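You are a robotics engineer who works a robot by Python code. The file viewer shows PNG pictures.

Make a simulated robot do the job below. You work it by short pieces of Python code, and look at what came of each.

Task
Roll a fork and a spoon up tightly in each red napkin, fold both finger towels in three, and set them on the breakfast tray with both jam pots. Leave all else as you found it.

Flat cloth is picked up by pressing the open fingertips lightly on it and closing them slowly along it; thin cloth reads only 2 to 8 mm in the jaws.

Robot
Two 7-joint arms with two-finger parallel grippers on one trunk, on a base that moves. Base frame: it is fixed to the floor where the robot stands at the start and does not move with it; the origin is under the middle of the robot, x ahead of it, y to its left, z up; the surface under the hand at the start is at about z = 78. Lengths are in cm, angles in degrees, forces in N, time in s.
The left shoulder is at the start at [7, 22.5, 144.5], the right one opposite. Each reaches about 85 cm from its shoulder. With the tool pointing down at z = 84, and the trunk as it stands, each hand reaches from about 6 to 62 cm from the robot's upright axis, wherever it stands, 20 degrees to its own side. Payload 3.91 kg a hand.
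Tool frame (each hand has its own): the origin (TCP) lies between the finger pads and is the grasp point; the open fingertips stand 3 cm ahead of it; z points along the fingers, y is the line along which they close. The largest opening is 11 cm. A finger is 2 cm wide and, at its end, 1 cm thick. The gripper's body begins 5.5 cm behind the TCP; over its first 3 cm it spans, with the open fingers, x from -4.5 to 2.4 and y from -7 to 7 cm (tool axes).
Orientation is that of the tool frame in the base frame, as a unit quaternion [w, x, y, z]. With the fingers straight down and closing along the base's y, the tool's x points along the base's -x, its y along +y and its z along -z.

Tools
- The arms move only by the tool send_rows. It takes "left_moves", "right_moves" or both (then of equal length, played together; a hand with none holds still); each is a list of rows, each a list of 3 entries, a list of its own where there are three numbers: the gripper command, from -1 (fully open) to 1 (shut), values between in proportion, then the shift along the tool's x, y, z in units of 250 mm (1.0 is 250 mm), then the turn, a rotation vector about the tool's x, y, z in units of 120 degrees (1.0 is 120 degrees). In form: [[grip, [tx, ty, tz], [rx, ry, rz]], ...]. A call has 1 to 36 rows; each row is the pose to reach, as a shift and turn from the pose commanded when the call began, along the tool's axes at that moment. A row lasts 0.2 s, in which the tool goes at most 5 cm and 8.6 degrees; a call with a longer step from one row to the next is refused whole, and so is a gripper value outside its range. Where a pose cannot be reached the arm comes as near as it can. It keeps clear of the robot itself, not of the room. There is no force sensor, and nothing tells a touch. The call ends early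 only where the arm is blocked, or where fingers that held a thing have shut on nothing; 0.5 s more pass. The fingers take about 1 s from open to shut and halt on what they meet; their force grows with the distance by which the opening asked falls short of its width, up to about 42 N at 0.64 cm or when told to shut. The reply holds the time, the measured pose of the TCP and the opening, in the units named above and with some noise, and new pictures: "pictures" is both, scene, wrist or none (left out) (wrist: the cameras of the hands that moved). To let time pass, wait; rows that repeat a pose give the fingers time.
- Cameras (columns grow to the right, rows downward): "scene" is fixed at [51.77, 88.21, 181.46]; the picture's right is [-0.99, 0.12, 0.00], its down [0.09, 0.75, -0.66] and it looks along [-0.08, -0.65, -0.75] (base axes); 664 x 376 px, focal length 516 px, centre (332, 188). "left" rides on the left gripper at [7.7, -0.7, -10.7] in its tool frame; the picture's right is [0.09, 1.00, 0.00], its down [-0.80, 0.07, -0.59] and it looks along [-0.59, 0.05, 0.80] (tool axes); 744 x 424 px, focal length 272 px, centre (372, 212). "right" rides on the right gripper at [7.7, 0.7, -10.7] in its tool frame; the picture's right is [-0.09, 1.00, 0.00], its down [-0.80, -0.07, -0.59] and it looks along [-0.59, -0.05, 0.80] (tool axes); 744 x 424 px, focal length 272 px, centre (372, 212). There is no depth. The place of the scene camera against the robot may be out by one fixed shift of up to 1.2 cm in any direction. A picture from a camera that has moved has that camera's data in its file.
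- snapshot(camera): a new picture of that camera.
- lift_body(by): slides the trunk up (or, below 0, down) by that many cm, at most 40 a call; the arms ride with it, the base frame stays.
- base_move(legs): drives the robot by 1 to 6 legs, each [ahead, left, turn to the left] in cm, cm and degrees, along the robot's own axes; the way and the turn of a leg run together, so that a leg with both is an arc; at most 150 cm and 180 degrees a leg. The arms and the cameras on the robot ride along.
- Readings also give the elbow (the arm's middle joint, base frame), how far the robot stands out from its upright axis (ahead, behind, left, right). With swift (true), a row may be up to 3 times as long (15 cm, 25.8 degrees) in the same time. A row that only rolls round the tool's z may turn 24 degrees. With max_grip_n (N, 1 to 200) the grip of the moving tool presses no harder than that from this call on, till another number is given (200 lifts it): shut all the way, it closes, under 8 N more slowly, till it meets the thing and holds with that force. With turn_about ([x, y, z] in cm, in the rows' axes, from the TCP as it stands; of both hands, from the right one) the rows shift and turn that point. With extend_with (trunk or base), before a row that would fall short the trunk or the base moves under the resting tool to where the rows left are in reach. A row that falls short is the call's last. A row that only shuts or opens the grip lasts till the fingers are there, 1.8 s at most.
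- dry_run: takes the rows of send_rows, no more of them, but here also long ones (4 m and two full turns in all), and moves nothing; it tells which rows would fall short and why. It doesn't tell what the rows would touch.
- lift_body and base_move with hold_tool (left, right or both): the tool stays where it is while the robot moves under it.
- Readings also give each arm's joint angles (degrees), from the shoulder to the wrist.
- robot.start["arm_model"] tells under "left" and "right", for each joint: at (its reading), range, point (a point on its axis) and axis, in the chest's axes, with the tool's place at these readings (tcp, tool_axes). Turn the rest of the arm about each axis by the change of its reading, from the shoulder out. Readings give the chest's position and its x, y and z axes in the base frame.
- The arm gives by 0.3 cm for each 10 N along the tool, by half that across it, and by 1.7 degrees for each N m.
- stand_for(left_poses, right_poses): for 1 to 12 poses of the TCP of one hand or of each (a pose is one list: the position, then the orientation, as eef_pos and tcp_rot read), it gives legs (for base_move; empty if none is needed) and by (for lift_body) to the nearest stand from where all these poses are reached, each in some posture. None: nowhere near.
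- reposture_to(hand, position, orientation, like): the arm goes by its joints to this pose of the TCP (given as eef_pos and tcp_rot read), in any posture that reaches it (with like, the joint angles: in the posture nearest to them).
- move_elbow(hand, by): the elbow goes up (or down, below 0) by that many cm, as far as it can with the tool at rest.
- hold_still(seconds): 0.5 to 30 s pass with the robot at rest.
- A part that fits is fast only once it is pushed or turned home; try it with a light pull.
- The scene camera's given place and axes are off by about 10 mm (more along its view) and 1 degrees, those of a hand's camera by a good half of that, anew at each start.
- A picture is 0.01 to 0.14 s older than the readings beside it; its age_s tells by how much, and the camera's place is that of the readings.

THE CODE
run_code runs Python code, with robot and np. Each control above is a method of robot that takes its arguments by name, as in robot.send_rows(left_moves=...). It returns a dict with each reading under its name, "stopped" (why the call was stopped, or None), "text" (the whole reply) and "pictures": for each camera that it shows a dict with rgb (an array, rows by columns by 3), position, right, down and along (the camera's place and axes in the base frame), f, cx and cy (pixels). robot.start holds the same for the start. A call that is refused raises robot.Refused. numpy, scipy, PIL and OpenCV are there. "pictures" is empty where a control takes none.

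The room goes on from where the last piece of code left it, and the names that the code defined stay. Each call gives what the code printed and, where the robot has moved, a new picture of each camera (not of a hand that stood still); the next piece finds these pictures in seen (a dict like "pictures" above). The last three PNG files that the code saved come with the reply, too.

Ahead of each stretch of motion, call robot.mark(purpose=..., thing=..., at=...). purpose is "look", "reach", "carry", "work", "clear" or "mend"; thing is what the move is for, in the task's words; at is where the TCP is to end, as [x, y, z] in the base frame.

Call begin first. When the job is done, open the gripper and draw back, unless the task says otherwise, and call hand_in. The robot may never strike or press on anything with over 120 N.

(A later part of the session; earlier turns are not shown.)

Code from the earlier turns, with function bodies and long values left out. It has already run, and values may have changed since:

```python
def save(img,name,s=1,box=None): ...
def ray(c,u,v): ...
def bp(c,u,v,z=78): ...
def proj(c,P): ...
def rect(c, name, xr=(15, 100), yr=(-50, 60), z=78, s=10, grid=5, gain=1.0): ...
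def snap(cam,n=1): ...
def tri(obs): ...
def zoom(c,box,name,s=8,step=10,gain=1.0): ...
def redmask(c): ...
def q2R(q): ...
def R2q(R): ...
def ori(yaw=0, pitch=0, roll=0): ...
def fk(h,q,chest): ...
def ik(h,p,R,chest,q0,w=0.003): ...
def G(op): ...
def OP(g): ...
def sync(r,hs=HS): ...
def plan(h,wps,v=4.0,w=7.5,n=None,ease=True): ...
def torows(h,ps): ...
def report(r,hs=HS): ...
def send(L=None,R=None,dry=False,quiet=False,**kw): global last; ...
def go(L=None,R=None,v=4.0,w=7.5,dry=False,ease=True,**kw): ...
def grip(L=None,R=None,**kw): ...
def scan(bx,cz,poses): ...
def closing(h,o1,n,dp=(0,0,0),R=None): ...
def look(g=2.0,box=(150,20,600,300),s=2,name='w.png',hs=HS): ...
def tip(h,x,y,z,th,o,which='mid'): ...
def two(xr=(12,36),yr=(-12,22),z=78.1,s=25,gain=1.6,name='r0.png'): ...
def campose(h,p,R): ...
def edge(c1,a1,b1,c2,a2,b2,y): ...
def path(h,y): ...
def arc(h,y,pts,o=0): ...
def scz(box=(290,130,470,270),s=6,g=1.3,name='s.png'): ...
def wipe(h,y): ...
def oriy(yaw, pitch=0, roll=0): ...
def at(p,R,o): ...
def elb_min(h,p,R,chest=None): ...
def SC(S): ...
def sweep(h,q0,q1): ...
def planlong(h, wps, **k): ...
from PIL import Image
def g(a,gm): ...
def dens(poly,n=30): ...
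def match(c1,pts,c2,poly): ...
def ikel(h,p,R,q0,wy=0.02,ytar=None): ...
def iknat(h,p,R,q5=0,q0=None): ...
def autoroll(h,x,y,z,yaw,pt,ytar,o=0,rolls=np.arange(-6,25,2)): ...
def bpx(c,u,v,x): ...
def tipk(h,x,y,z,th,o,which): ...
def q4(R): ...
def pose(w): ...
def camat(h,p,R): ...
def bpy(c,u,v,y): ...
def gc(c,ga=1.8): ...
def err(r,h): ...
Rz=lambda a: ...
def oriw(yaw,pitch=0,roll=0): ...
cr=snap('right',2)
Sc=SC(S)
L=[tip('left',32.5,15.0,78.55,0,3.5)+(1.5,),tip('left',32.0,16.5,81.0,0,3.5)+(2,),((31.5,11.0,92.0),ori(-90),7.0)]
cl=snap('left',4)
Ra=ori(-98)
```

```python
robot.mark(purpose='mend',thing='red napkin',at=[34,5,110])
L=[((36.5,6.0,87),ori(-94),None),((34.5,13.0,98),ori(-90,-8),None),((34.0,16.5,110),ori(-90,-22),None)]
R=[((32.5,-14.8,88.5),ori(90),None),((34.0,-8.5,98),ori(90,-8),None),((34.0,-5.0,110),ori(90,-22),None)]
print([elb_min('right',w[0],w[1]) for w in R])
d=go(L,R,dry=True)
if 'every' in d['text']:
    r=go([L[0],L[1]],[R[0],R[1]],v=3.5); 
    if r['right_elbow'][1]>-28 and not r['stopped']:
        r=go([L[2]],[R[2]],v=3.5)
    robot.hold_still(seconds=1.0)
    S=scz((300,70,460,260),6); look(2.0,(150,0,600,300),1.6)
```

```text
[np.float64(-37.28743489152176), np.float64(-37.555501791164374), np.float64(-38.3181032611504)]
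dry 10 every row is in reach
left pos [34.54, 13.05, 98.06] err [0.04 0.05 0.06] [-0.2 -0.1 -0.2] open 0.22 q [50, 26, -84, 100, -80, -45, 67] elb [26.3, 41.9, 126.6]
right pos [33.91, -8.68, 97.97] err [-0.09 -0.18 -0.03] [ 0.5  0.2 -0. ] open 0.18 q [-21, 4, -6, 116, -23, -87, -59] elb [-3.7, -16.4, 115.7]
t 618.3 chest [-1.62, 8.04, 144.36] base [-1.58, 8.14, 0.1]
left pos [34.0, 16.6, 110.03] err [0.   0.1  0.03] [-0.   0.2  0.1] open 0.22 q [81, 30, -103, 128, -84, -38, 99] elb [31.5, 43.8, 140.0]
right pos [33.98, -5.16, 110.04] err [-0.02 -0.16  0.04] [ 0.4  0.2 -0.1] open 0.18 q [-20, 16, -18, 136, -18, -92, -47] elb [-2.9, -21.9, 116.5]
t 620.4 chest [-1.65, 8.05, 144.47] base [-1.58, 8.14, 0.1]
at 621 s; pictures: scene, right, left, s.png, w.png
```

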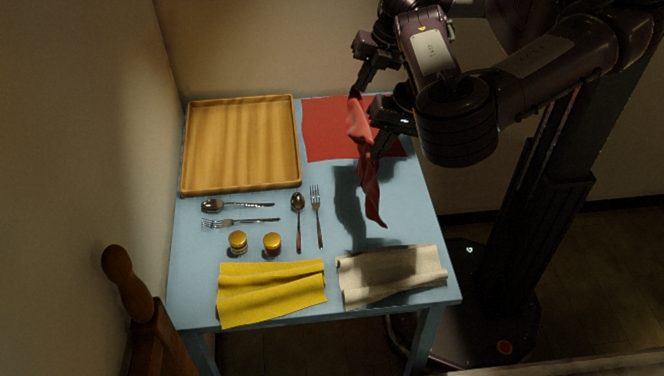

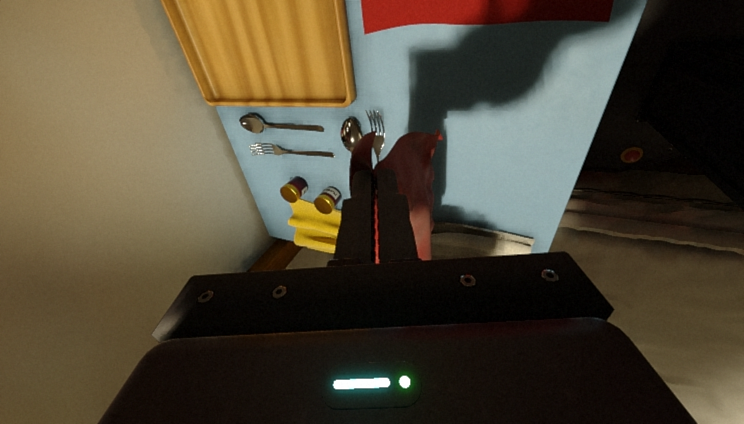

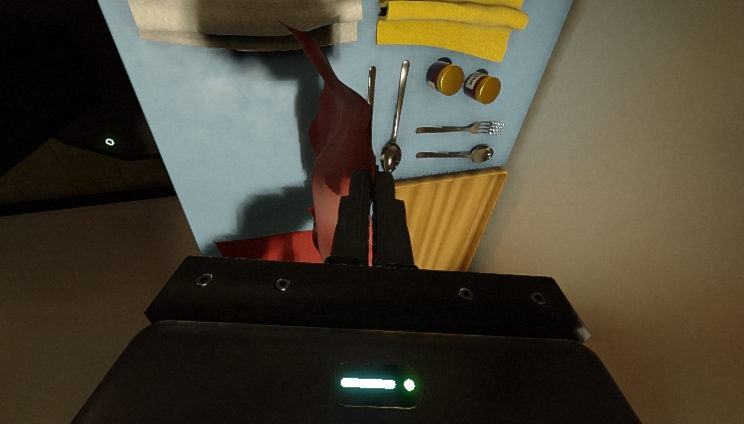

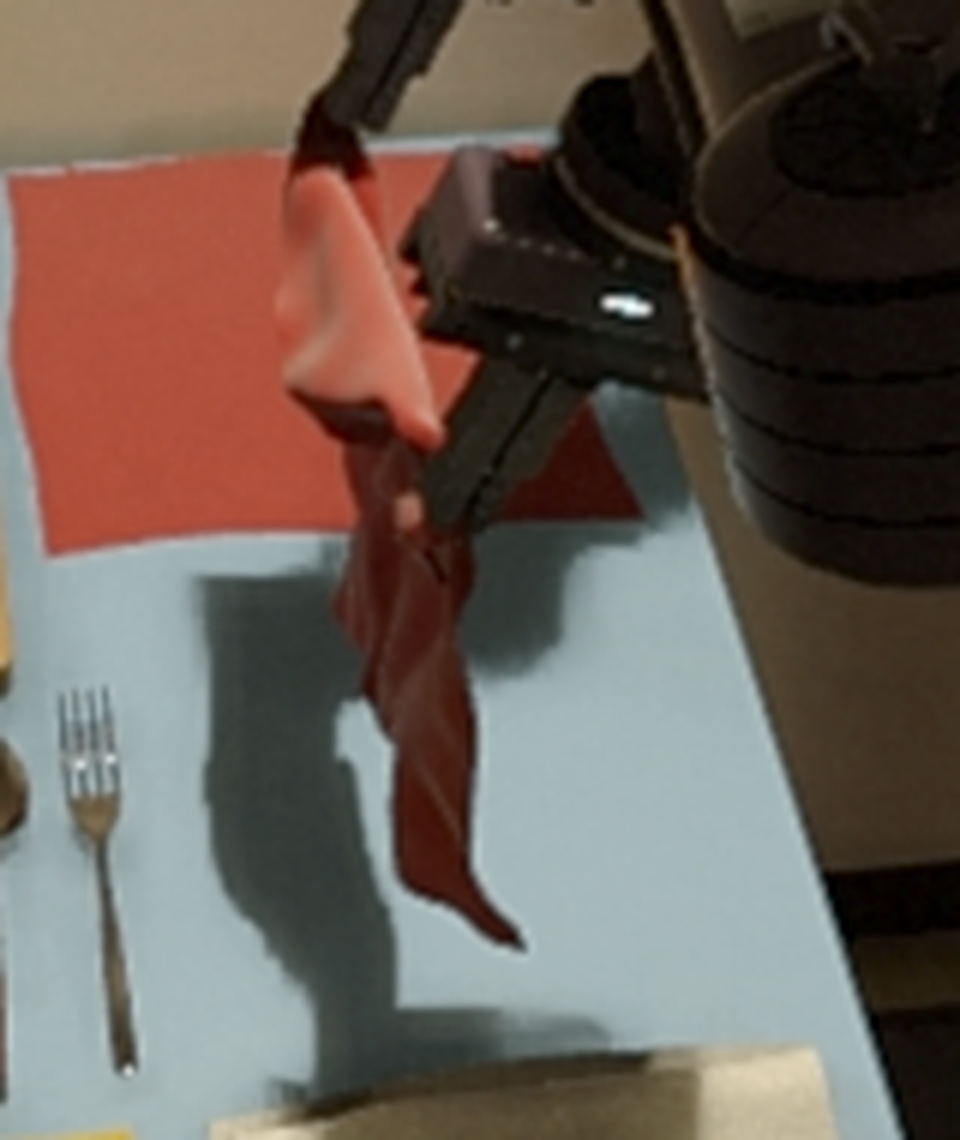

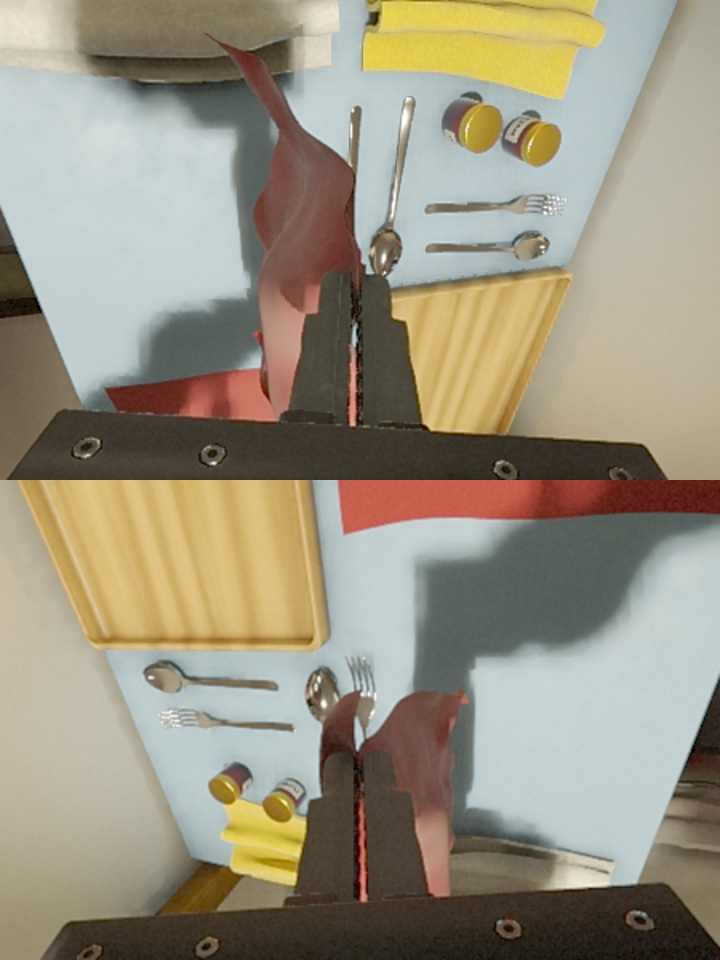

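```python
robot.mark(purpose='mend',thing='red napkin',at=[38.3,4,81])
path=[(27.0,104.5,-14),(21.5,101.5,-6),(23.5,96.5,-4),(29.0,89.0,0),(35.0,82.0,0),(38.0,79.2,0)]
L=[tip('left',x,15.4,z,th,0)[:2]+(None,) for x,z,th in path]
R=[tip('right',x,-7.3,z,th,0)[:2]+(None,) for x,z,th in path]
print([round(elb_min('right',w[0],w[1]),1) for w in R])
d=go(L,R,dry=True)
```

```text
[np.float64(-40.4), np.float64(-40.4), np.float64(-39.0), np.float64(-35.7), np.float64(-31.0), np.float64(-28.2)]
dry 12 every row is in reach
at 621 s; pictures: scene
```

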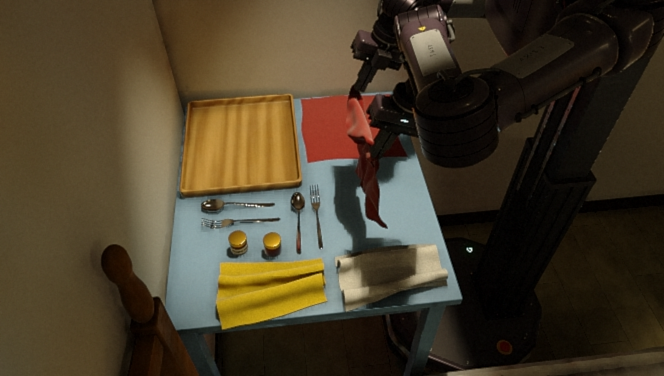

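```python
path=[(28.0,105.0,-20),(23.0,102.5,-14),(24.0,97.0,-9),(29.0,89.0,-2),(35.0,82.0,0),(38.0,79.2,0)]
L=[tip('left',x,15.4,z,th,0)[:2]+(None,) for x,z,th in path]
R=[tip('right',x,-7.3,z,th,0)[:2]+(None,) for x,z,th in path]
d=go(L,R,dry=True)
if 'every' in d['text']:
    r=go(L[:1],R[:1],v=3.5,ease=False)
    if r['right_elbow'][1]>-27 and not r['stopped']:
        r=go(L[1:2],R[1:2],v=3,ease=False)
    S=scz((330,70,490,260),6)
```

```text
dry 12 every row is in reach
left pos [26.99, 15.4, 107.83] err [0.02 0.   0.01] [-0.1 -0.1 -0. ] open 0.22 q [84, 18, -114, 133, -84, -40, 118] elb [33.8, 38.0, 140.7]
right pos [26.9, -7.44, 107.79] err [-0.07 -0.14 -0.03] [ 0.4  0.  -0. ] open 0.18 q [-35, 28, -16, 144, -18, -83, -40] elb [-8.8, -28.2, 121.5]
t 622.6 chest [-1.69, 8.03, 144.39] base [-1.58, 8.14, 0.1]
at 623 s; pictures: scene, right, left, s.png
```

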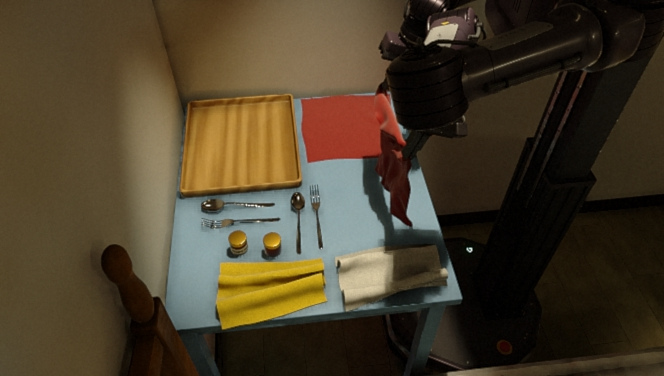

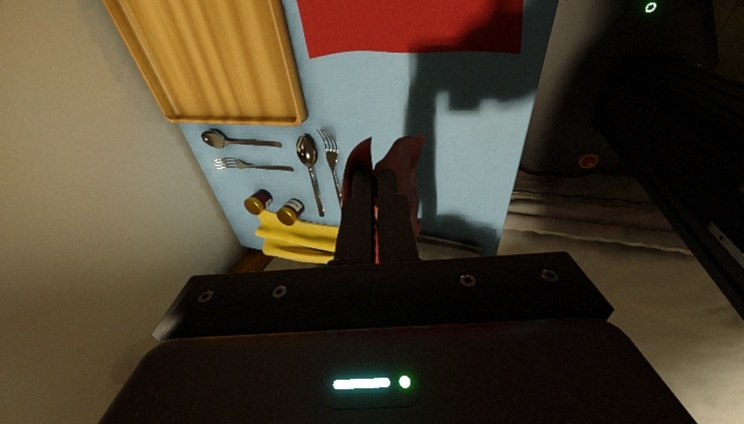

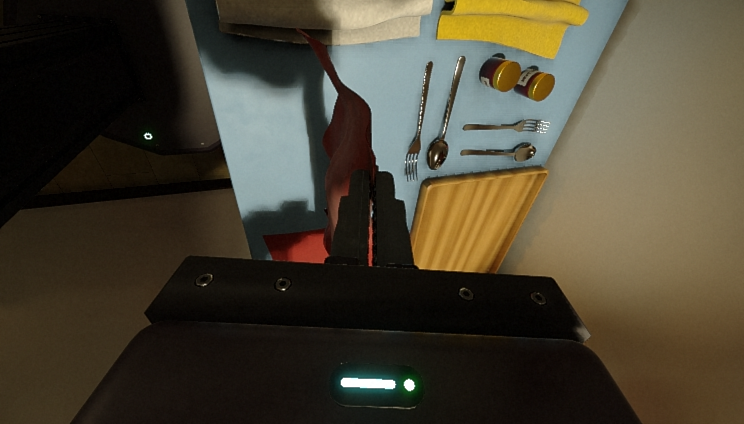

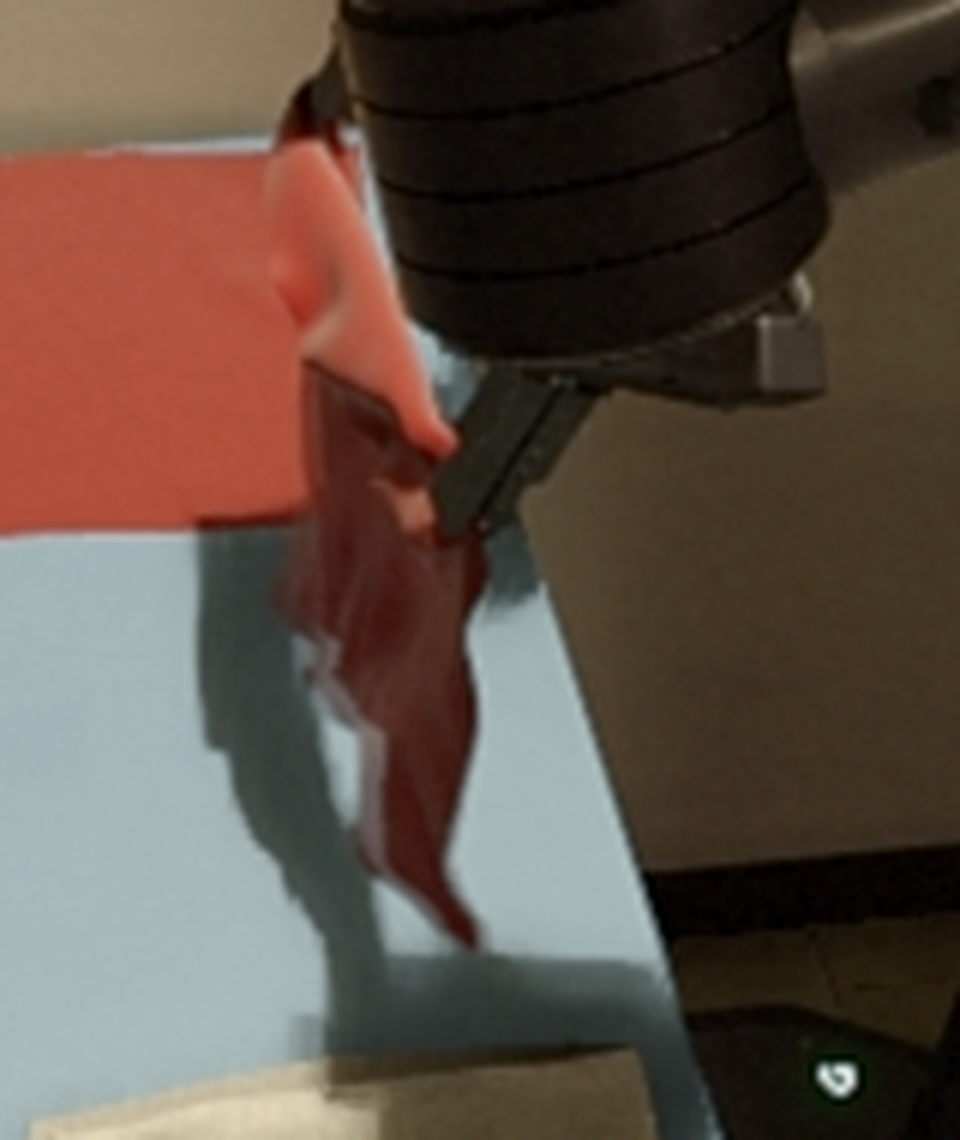

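```python
path=[(24.5,99.5,-12),(25.0,96.0,-8),(29.0,89.5,-2),(34.0,83.0,0),(37.0,80.0,0)]
L=[tip('left',x,15.4,z,th,0)[:2]+(None,) for x,z,th in path]
R=[tip('right',x,-7.3,z,th,0)[:2]+(None,) for x,z,th in path]
r=go(L[:1],R[:1],v=3,ease=False)
if r['right_elbow'][1]>-32.5 and not r['stopped']:
    r=go(L[1:],R[1:],v=3)
S=scz((300,110,460,260),6); look(2.0,(100,20,640,300),1.6)
```

```text
left pos [23.89, 15.4, 102.48] err [0.01 0.   0.05] [-0.1 -0.3  0.2] open 0.22 q [84, 16, -124, 128, -69, -38, 110] elb [33.9, 37.1, 139.9]
right pos [23.79, -7.41, 102.45] err [-0.09 -0.11  0.02] [-0.  -0.   0.1] open 0.18 q [-38, 26, -17, 137, -19, -82, -41] elb [-10.2, -27.1, 121.8]
t 626.8 chest [-1.73, 8.03, 144.33] base [-1.58, 8.14, 0.1]
left pos [36.96, 15.37, 83.04] err [-0.04 -0.03  0.04] [ 0.2  0.  -0.1] open 0.22 q [62, 12, -124, 70, -45, -14, 61] elb [30.7, 35.0, 129.7]
right pos [36.9, -7.34, 82.92] err [-0.1  -0.04 -0.08] [ 0.1 -0.1  0.2] open 0.18 q [-4, 8, -16, 79, -20, -72, -55] elb [4.8, -17.9, 114.6]
t 629.1 chest [-1.5, 8.01, 144.48] base [-1.58, 8.14, 0.1]
at 629 s; pictures: scene, right, left, s.png, w.png
```

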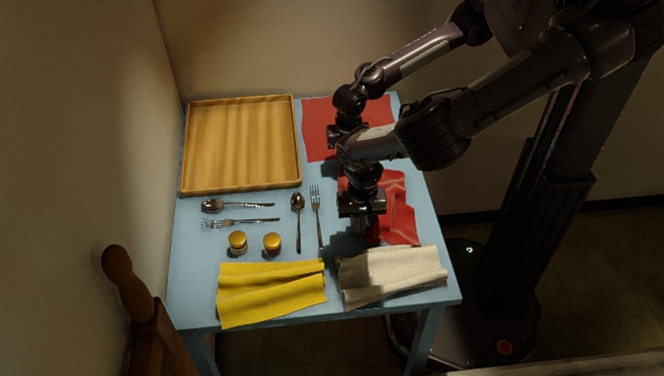

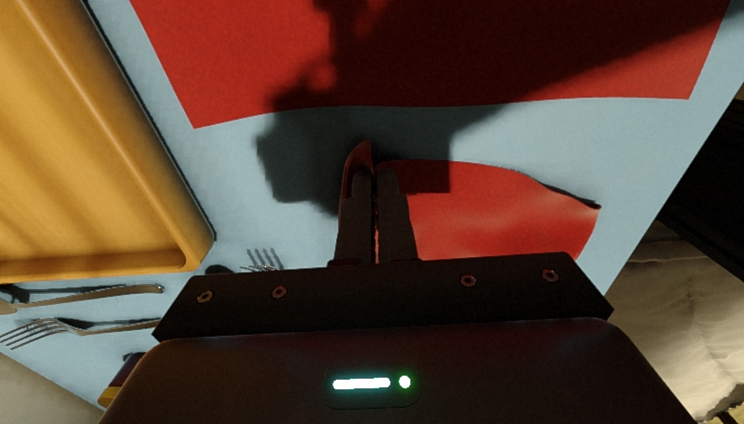

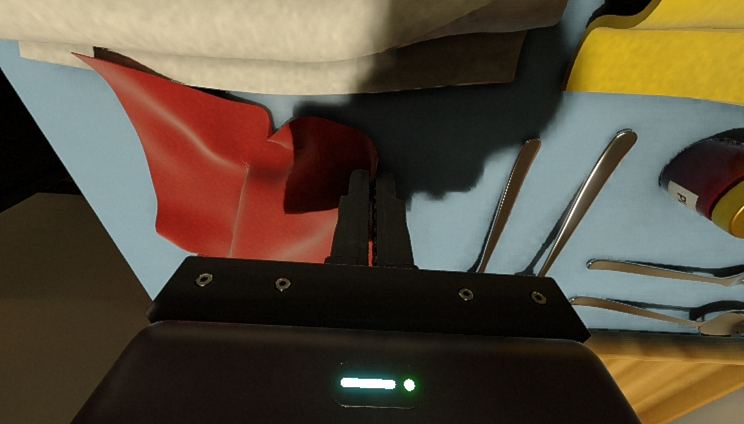

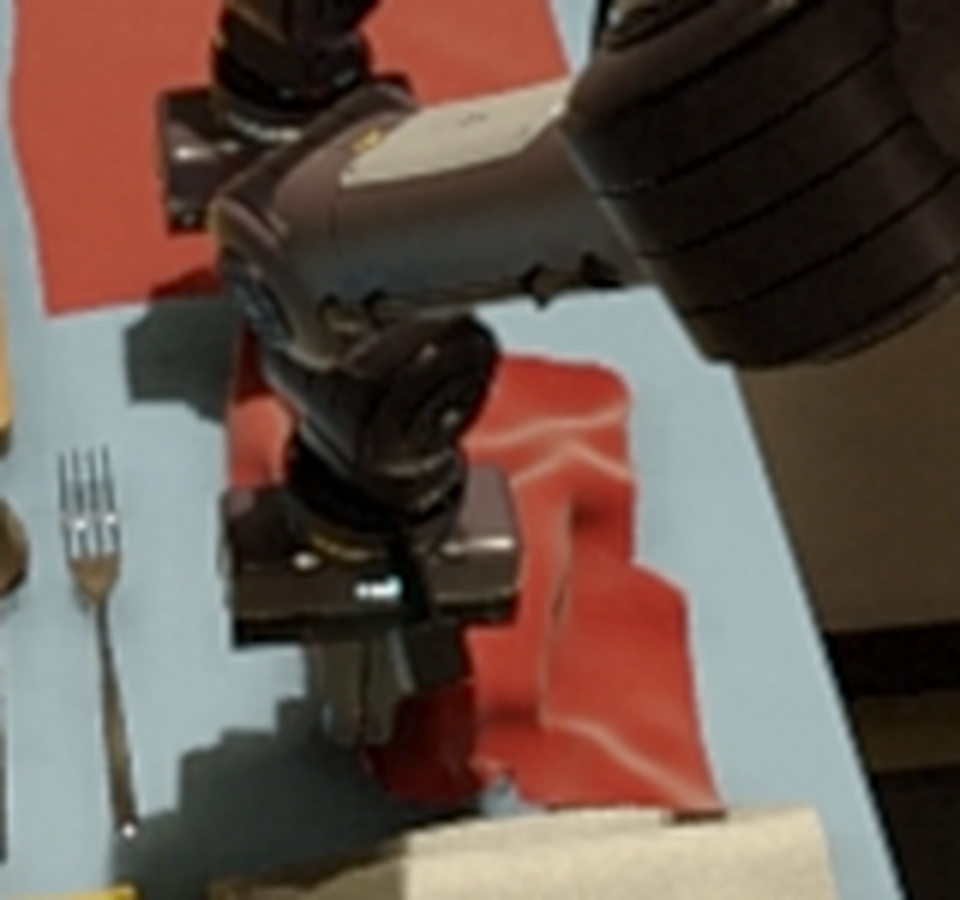

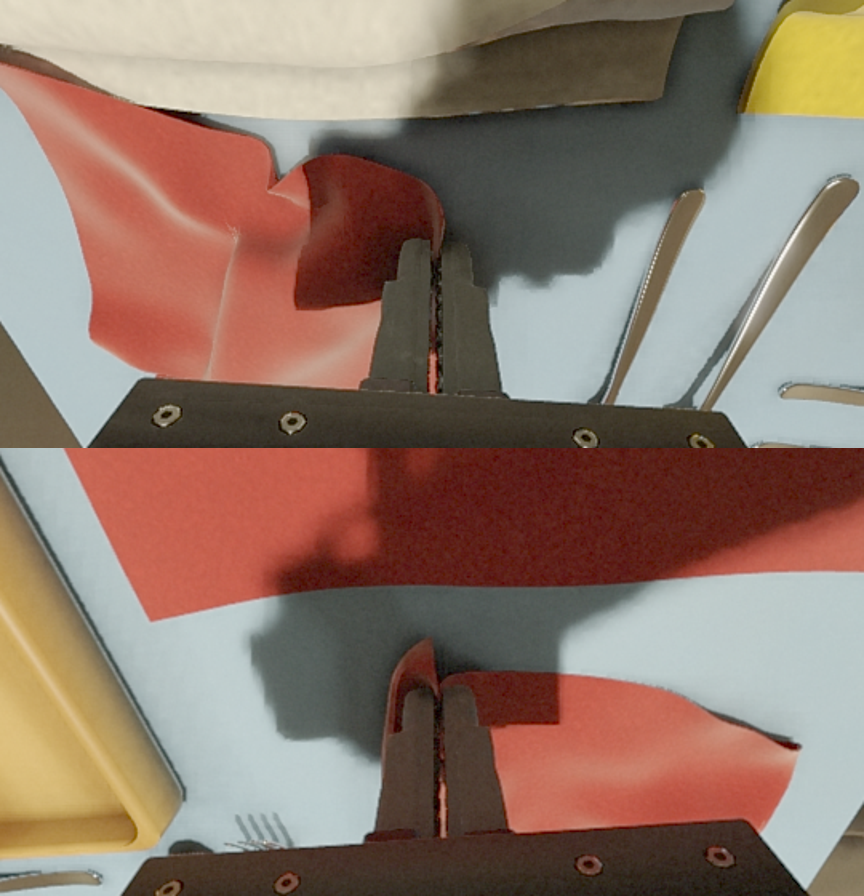

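```python
r=robot.move_elbow(hand='left',by=-14); print(r['left_joint angles'],r['left_elbow'],r['stopped'])
path=[(34.0,88.0,-2),(31.5,97.0,-10),(30.5,105.5,-20)]
L=[tip('left',x,15.6,z,th,0)[:2]+(None,) for x,z,th in path]
R=[tip('right',x,-7.5,z,th,0)[:2]+(None,) for x,z,th in path]
d=go(L,R,dry=True)
if 'every' in d['text']:
    r=go(L,R,v=4)
```

```text
[13.3, 12.9, -41.4, 69.4, -45.3, -64.0, -8.3] [13.2, 36.0, 116.1] None
dry 8 every row is in reach
left pos [29.54, 15.61, 108.36] err [0.07 0.01 0.04] [-0.1  0.1 -0.1] open 0.22 q [-15, 19, -31, 134, -35, -96, -19] elb [-0.7, 39.4, 116.2]
right pos [29.48, -7.66, 108.29] err [ 0.01 -0.16 -0.03] [ 0.5 -0.   0.1] open 0.18 q [-32, 17, -12, 141, -23, -86, -46] elb [-8.6, -22.9, 119.0]
t 634.3 chest [-1.81, 8.02, 144.37] base [-1.58, 8.14, 0.1]
at 634 s; pictures: scene, right, left
```

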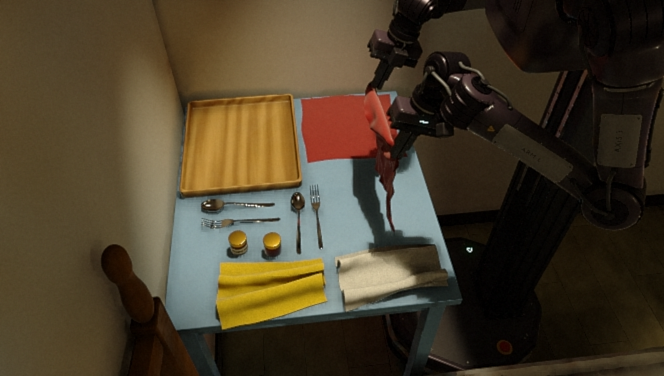

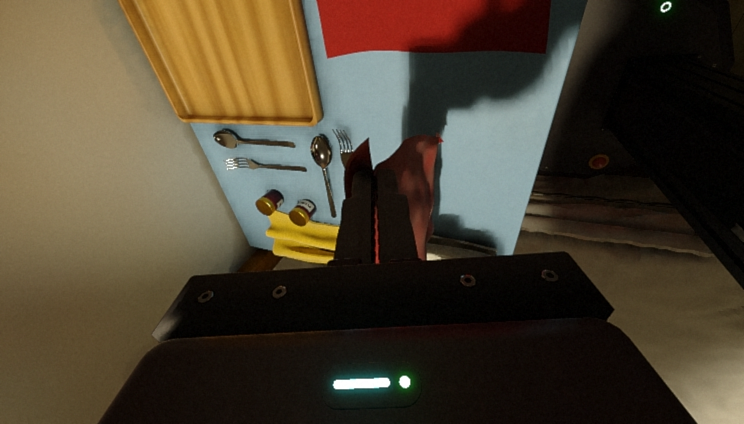

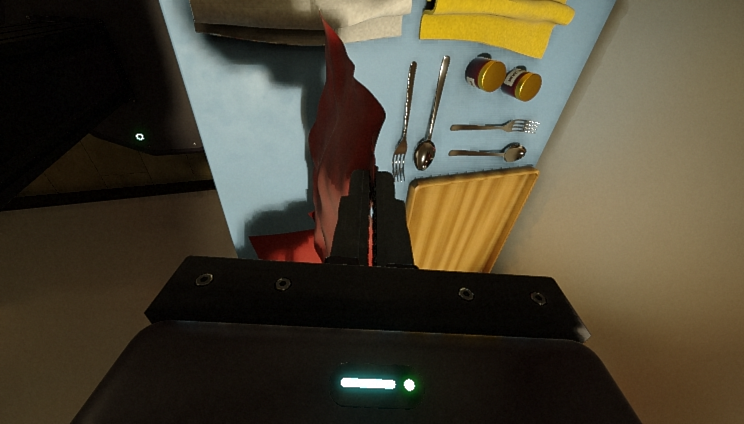

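```python
r=robot.base_move(legs=[[-15,0,0]]); last=r; print(r['robot x, y, heading'],r['stopped']); sync(r)
path=[(13.2,102.5,-16),(13.0,94.0,-8),(13.5,84.0,0)]
L=[tip('left',x,15.6,z,th,0)[:2]+(None,) for x,z,th in path]
R=[tip('right',x,-7.5,z,th,0)[:2]+(None,) for x,z,th in path]
d=go(L,R,dry=True)
if 'every' in d['text'] and not r['stopped']:
    r=go(L,R,v=4)
    S=scz((340,110,520,300),5)
```

```text
[-17.06, 8.41, 0.2] None
dry 7 every row is in reach
left pos [13.59, 15.6, 86.94] err [ 0.09  0.   -0.06] [ 0.  -0.2 -0.2] open 0.22 q [-8, 15, -32, 94, -33, -76, -23] elb [-12.8, 37.1, 115.2]
right pos [13.55, -7.54, 86.99] err [ 0.05 -0.04 -0.01] [ 0.1 -0.2  0.2] open 0.18 q [-20, 12, -15, 100, -24, -76, -48] elb [-18.4, -20.3, 116.1]
t 641.1 chest [-16.81, 7.98, 144.38] base [-17.04, 8.41, 0.2]
at 641 s; pictures: scene, right, left, s.png
```

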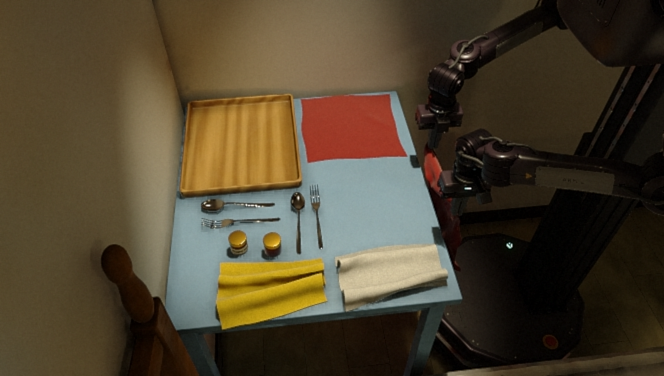

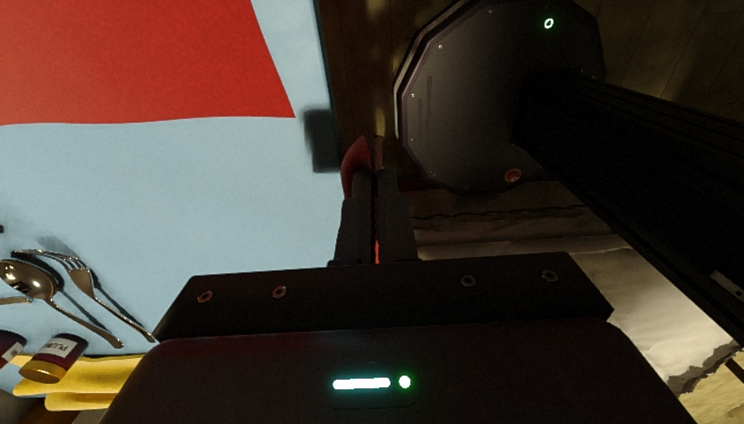

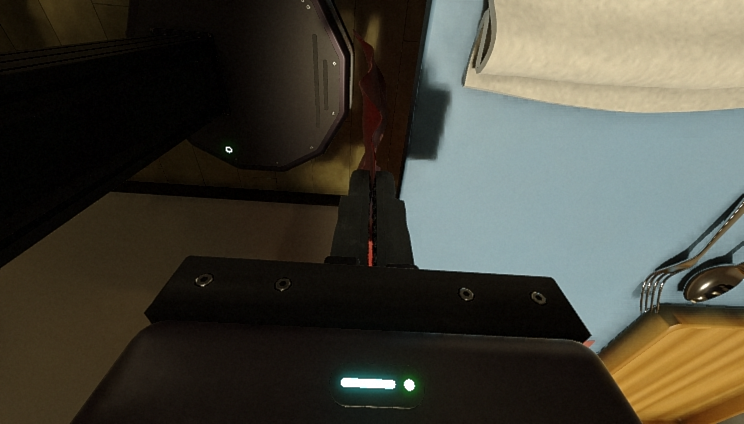

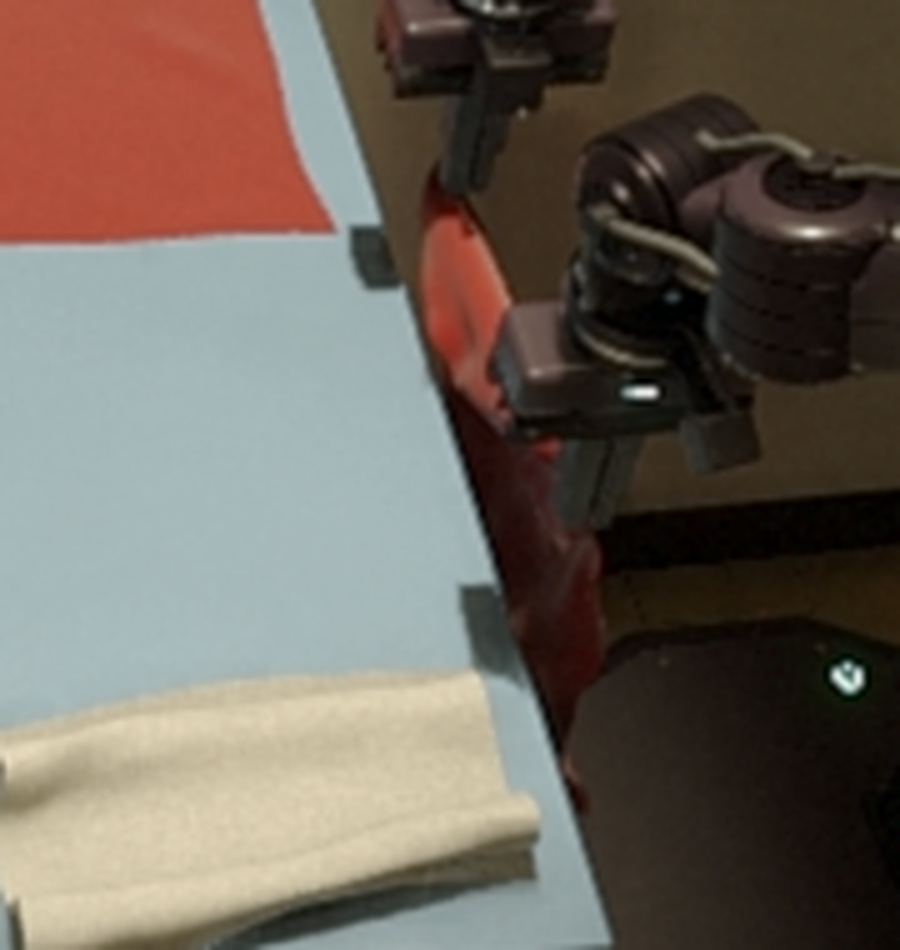

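```python
r=go([tip('left',15.5,15.0,84.0,-5,0)[:2]+(None,)],[tip('right',15.5,-8.2,84.0,-5,0)[:2]+(None,)],v=3,quiet=True)
r=robot.base_move(legs=[[15,0,0]]); last=r; print(r['robot x, y, heading'],r['stopped']); sync(r)
r=go([tip('left',34.0,15.0,83.0,-15,0)[:2]+(None,)],[tip('right',34.0,-8.2,83.0,-15,0)[:2]+(None,)],v=2.5)
S=scz((300,110,460,260),6); look(2.0,(60,20,640,300),1.6)
```

```text
[-2.14, 8.22, 0.2] None
left pos [33.19, 15.02, 85.96] err [-0.03  0.02  0.06] [-0.2 -0.  -0. ] open 0.22 q [4, 26, -56, 92, -12, -64, -20] elb [8.1, 42.2, 116.9]
right pos [33.16, -8.19, 85.9] err [-0.06  0.01  0.  ] [-0.  -0.1  0.2] open 0.18 q [-15, 24, -29, 98, -8, -59, -46] elb [-0.5, -26.0, 117.2]
t 647.5 chest [-1.71, 8.03, 144.37] base [-2.14, 8.23, 0.2]
at 648 s; pictures: scene, right, left, s.png, w.png
```

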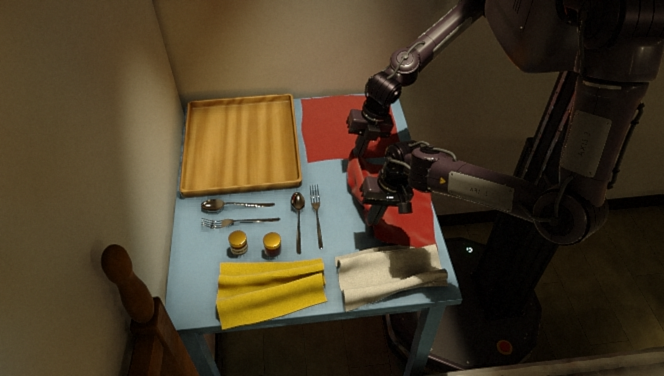

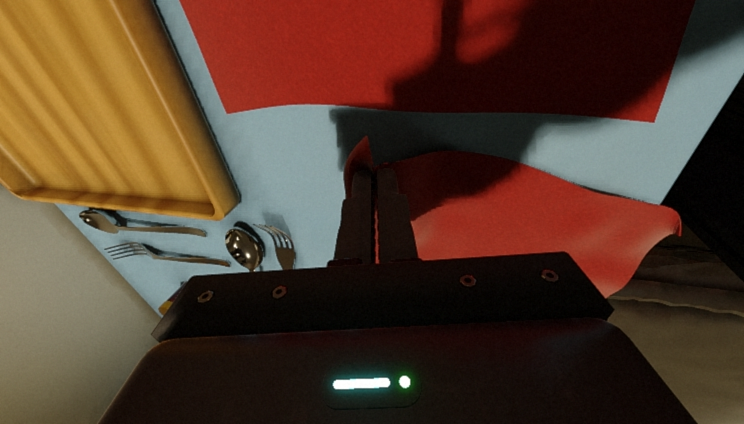

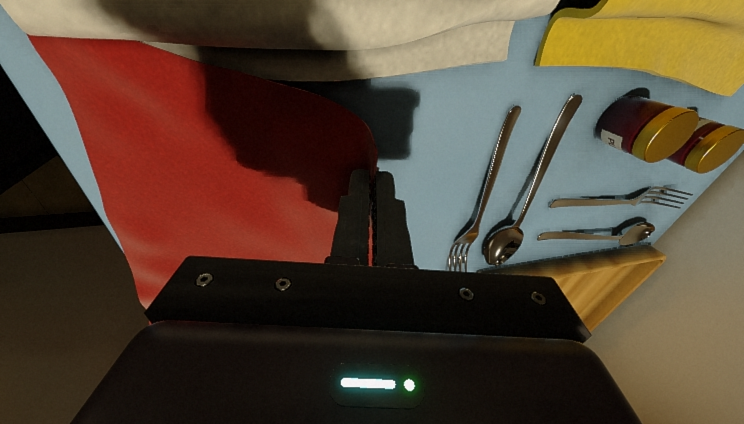

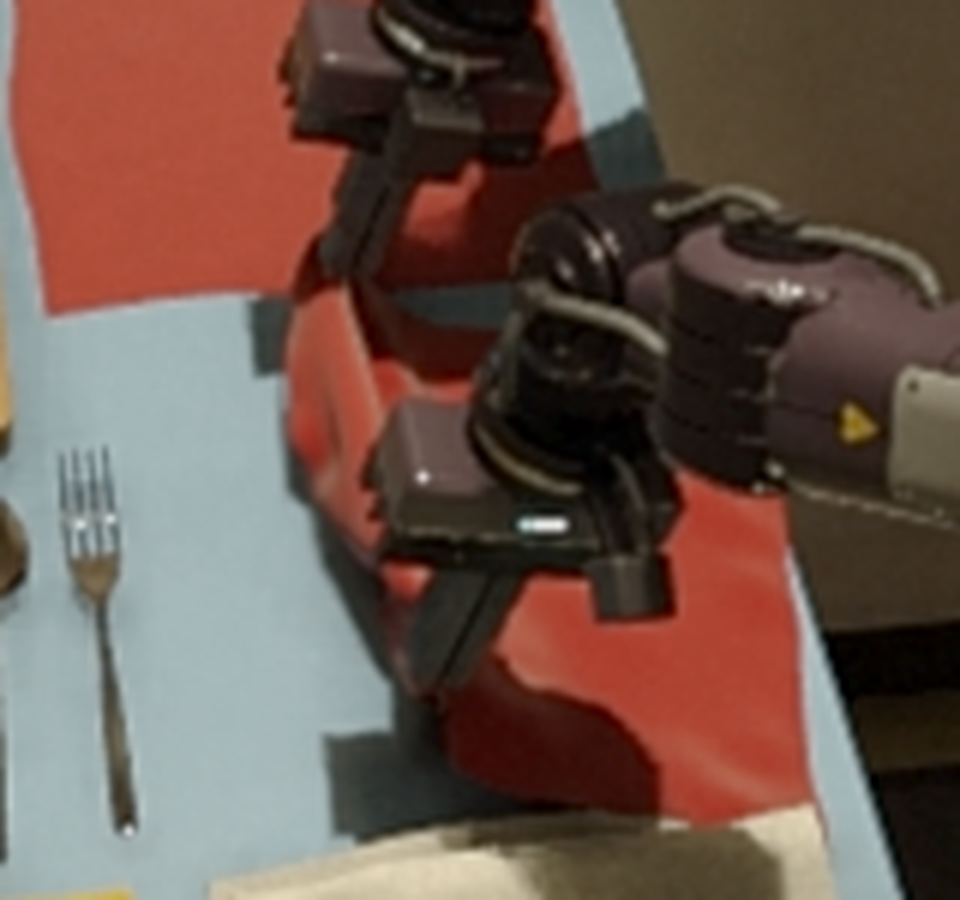

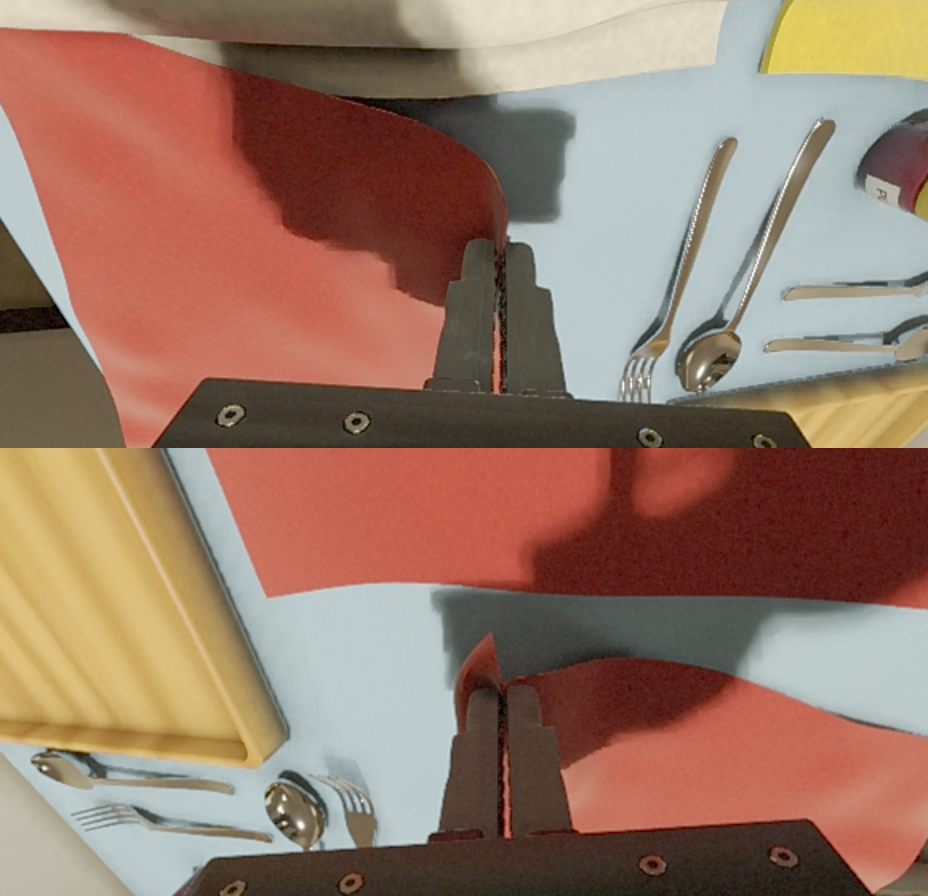

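```python
L=[tip('left',35.2,14.3,80.5,-12,0)[:2]+(None,),tip('left',36.0,14.0,78.4,0,0)[:2]+(None,1.2)]
R=[tip('right',37.0,-8.0,80.5,-12,0)[:2]+(None,),tip('right',39.0,-8.0,78.4,0,0)[:2]+(None,1.2)]
r=go(L,R,v=2,quiet=True)
r=grip(L=4.5,R=4.5,quiet=True)
r=go([((36.3,14,84.5),None,None,2.5),((36,13,92),None,7.0)],[((39.3,-8,84.5),None,None,2.5),((37,-5,92),None,7.0)],v=4)
def topview(xr=(10,50),yr=(-14,26),z=78.2,s=19):
    global cl,cr,S,Sc
    cl=snap('left',3); cr=snap('right',3); S=snap('scene',3); Sc=SC(S)
    a=rect(gc(cl),None,xr,yr,z,s,2); b=rect(gc(cr),None,xr,yr,z,s,2)
    Image.fromarray(np.hstack([a,b])).save('r.png'); rect(gc(Sc,1.3),'s.png',xr,yr,z,s,2)
topview()
```

```text
left pos [35.93, 12.95, 92.07] err [-0.07 -0.05  0.07] [-0.2 -0.1 -0. ] open 7.02 q [0, 2, -23, 89, -46, -87, -22] elb [6.6, 31.0, 114.4]
right pos [36.98, -5.01, 92.04] err [-0.02 -0.01  0.04] [-0.  -0.  -0.2] open 6.95 q [-7, 3, -10, 96, -33, -88, -46] elb [3.4, -15.5, 114.4]
t 652.6 chest [-1.68, 8.03, 144.37] base [-2.14, 8.23, 0.2]
at 653 s; pictures: scene, right, left, r.png, s.png
```

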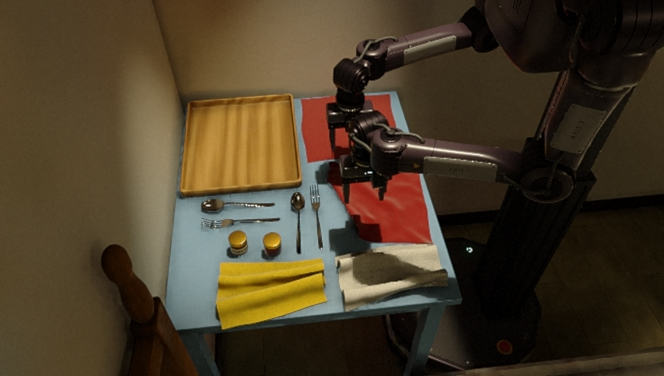

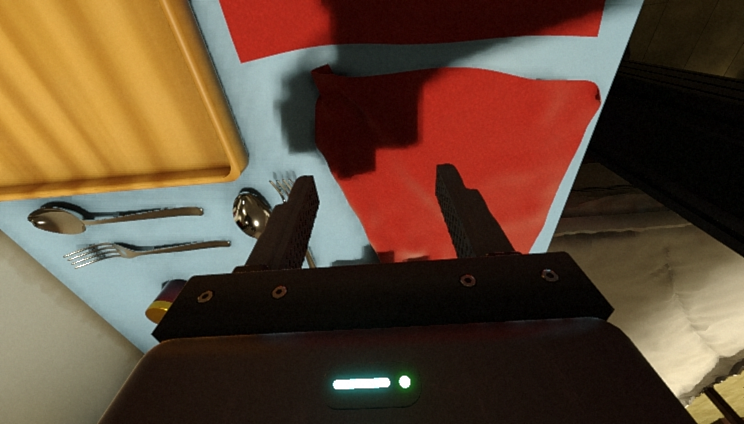

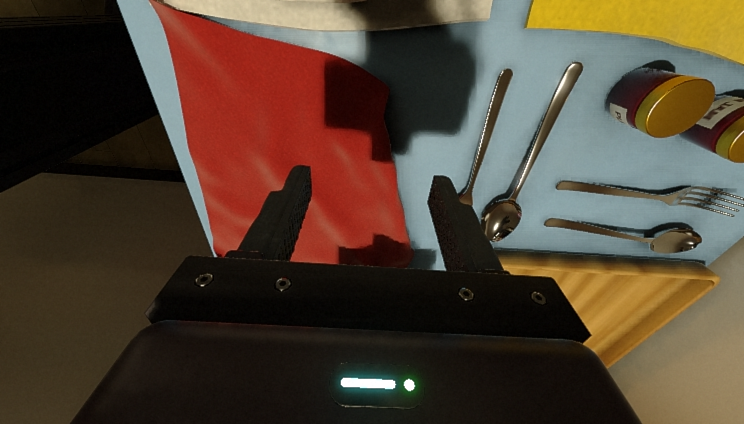

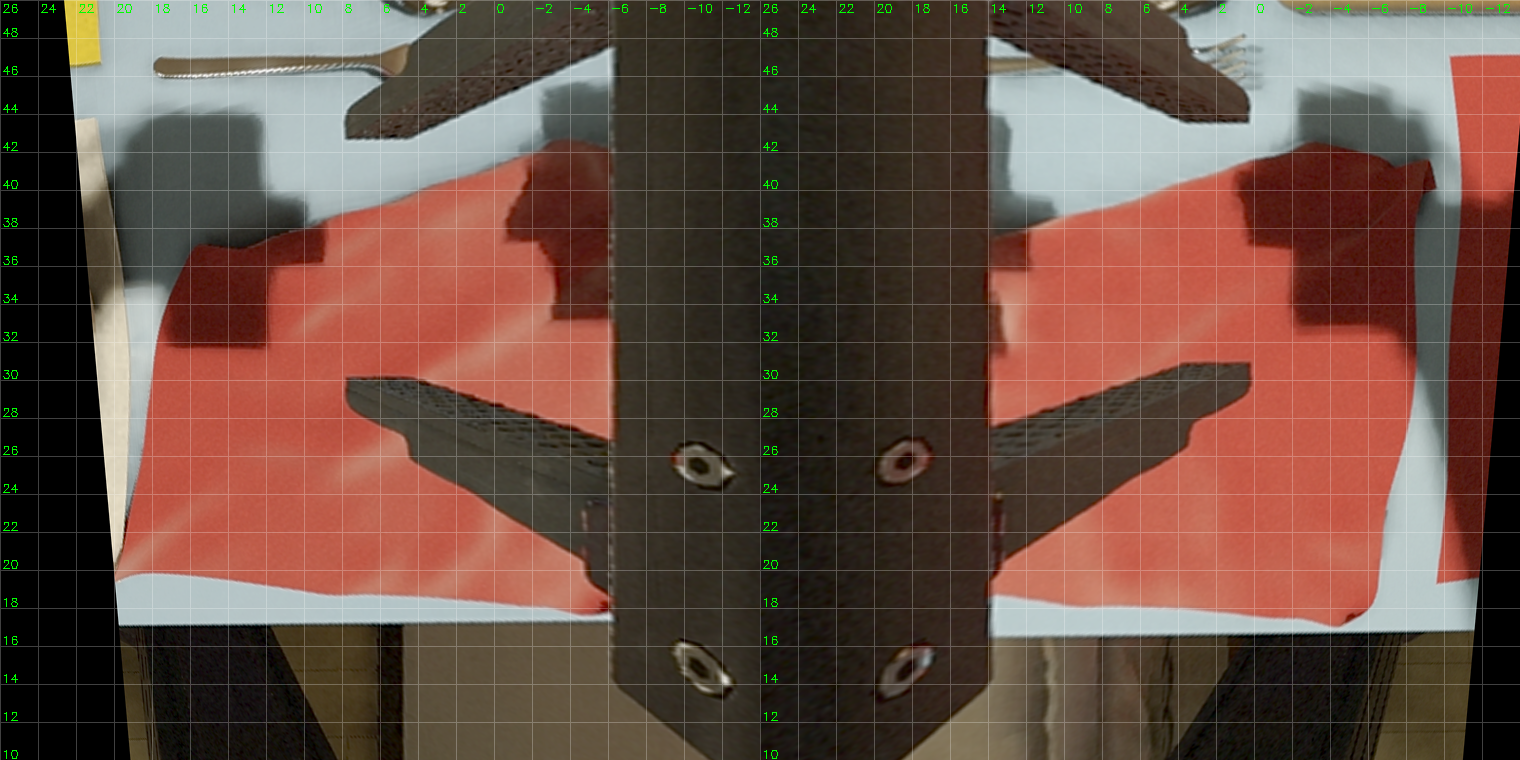

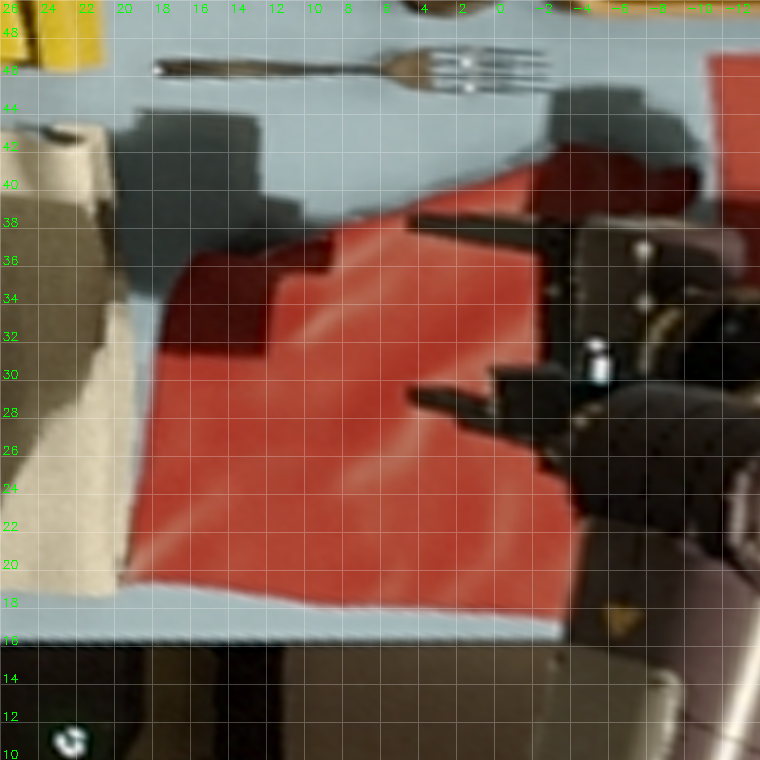

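```python
robot.mark(purpose='mend',thing='red napkin',at=[29,14,90])
r=go([tip('left',35.0,14.0,81.0,0,4.4),tip('left',35.0,14.0,77.98,0,4.4)+(1.5,)],[((38,-9,93),None,None)],v=4,quiet=True)
r=grip(L=0,max_grip_n=15)
if r['left_opening']>0.1:
    L=[tip('left',34.0,14.0,82.5,-8,0),tip('left',31.5,14.0,86.5,-22,0),tip('left',29.0,14.0,88.5,-38,0)]
    d=go(L,None,dry=True)
    if 'every' in d['text']: r=go(L,None,v=2.5)
S=scz((310,140,450,260),7); look(2.0,(150,20,600,300),1.8)
```

```text
left pos [35.02, 13.87, 81.12] err [ 0.02 -0.13  0.14] [-0.1  0.1  0.1] open 0.52 q [8, 10, -40, 69, -32, -66, -21] elb [10.5, 34.4, 115.1]
t 657.6 chest [-1.7, 8.03, 144.38] base [-2.14, 8.23, 0.2]
dry 7 every row is in reach
left pos [27.15, 13.99, 90.84] err [-0.   -0.01 -0.02] [ 0.1 -0.1 -0.2] open 0.31 q [36, 27, -126, 101, 60, -70, -26] elb [20.2, 42.6, 121.5]
t 659.7 chest [-1.65, 8.03, 144.36] base [-2.15, 8.22, 0.2]
at 660 s; pictures: scene, right, left, s.png, w.png
```

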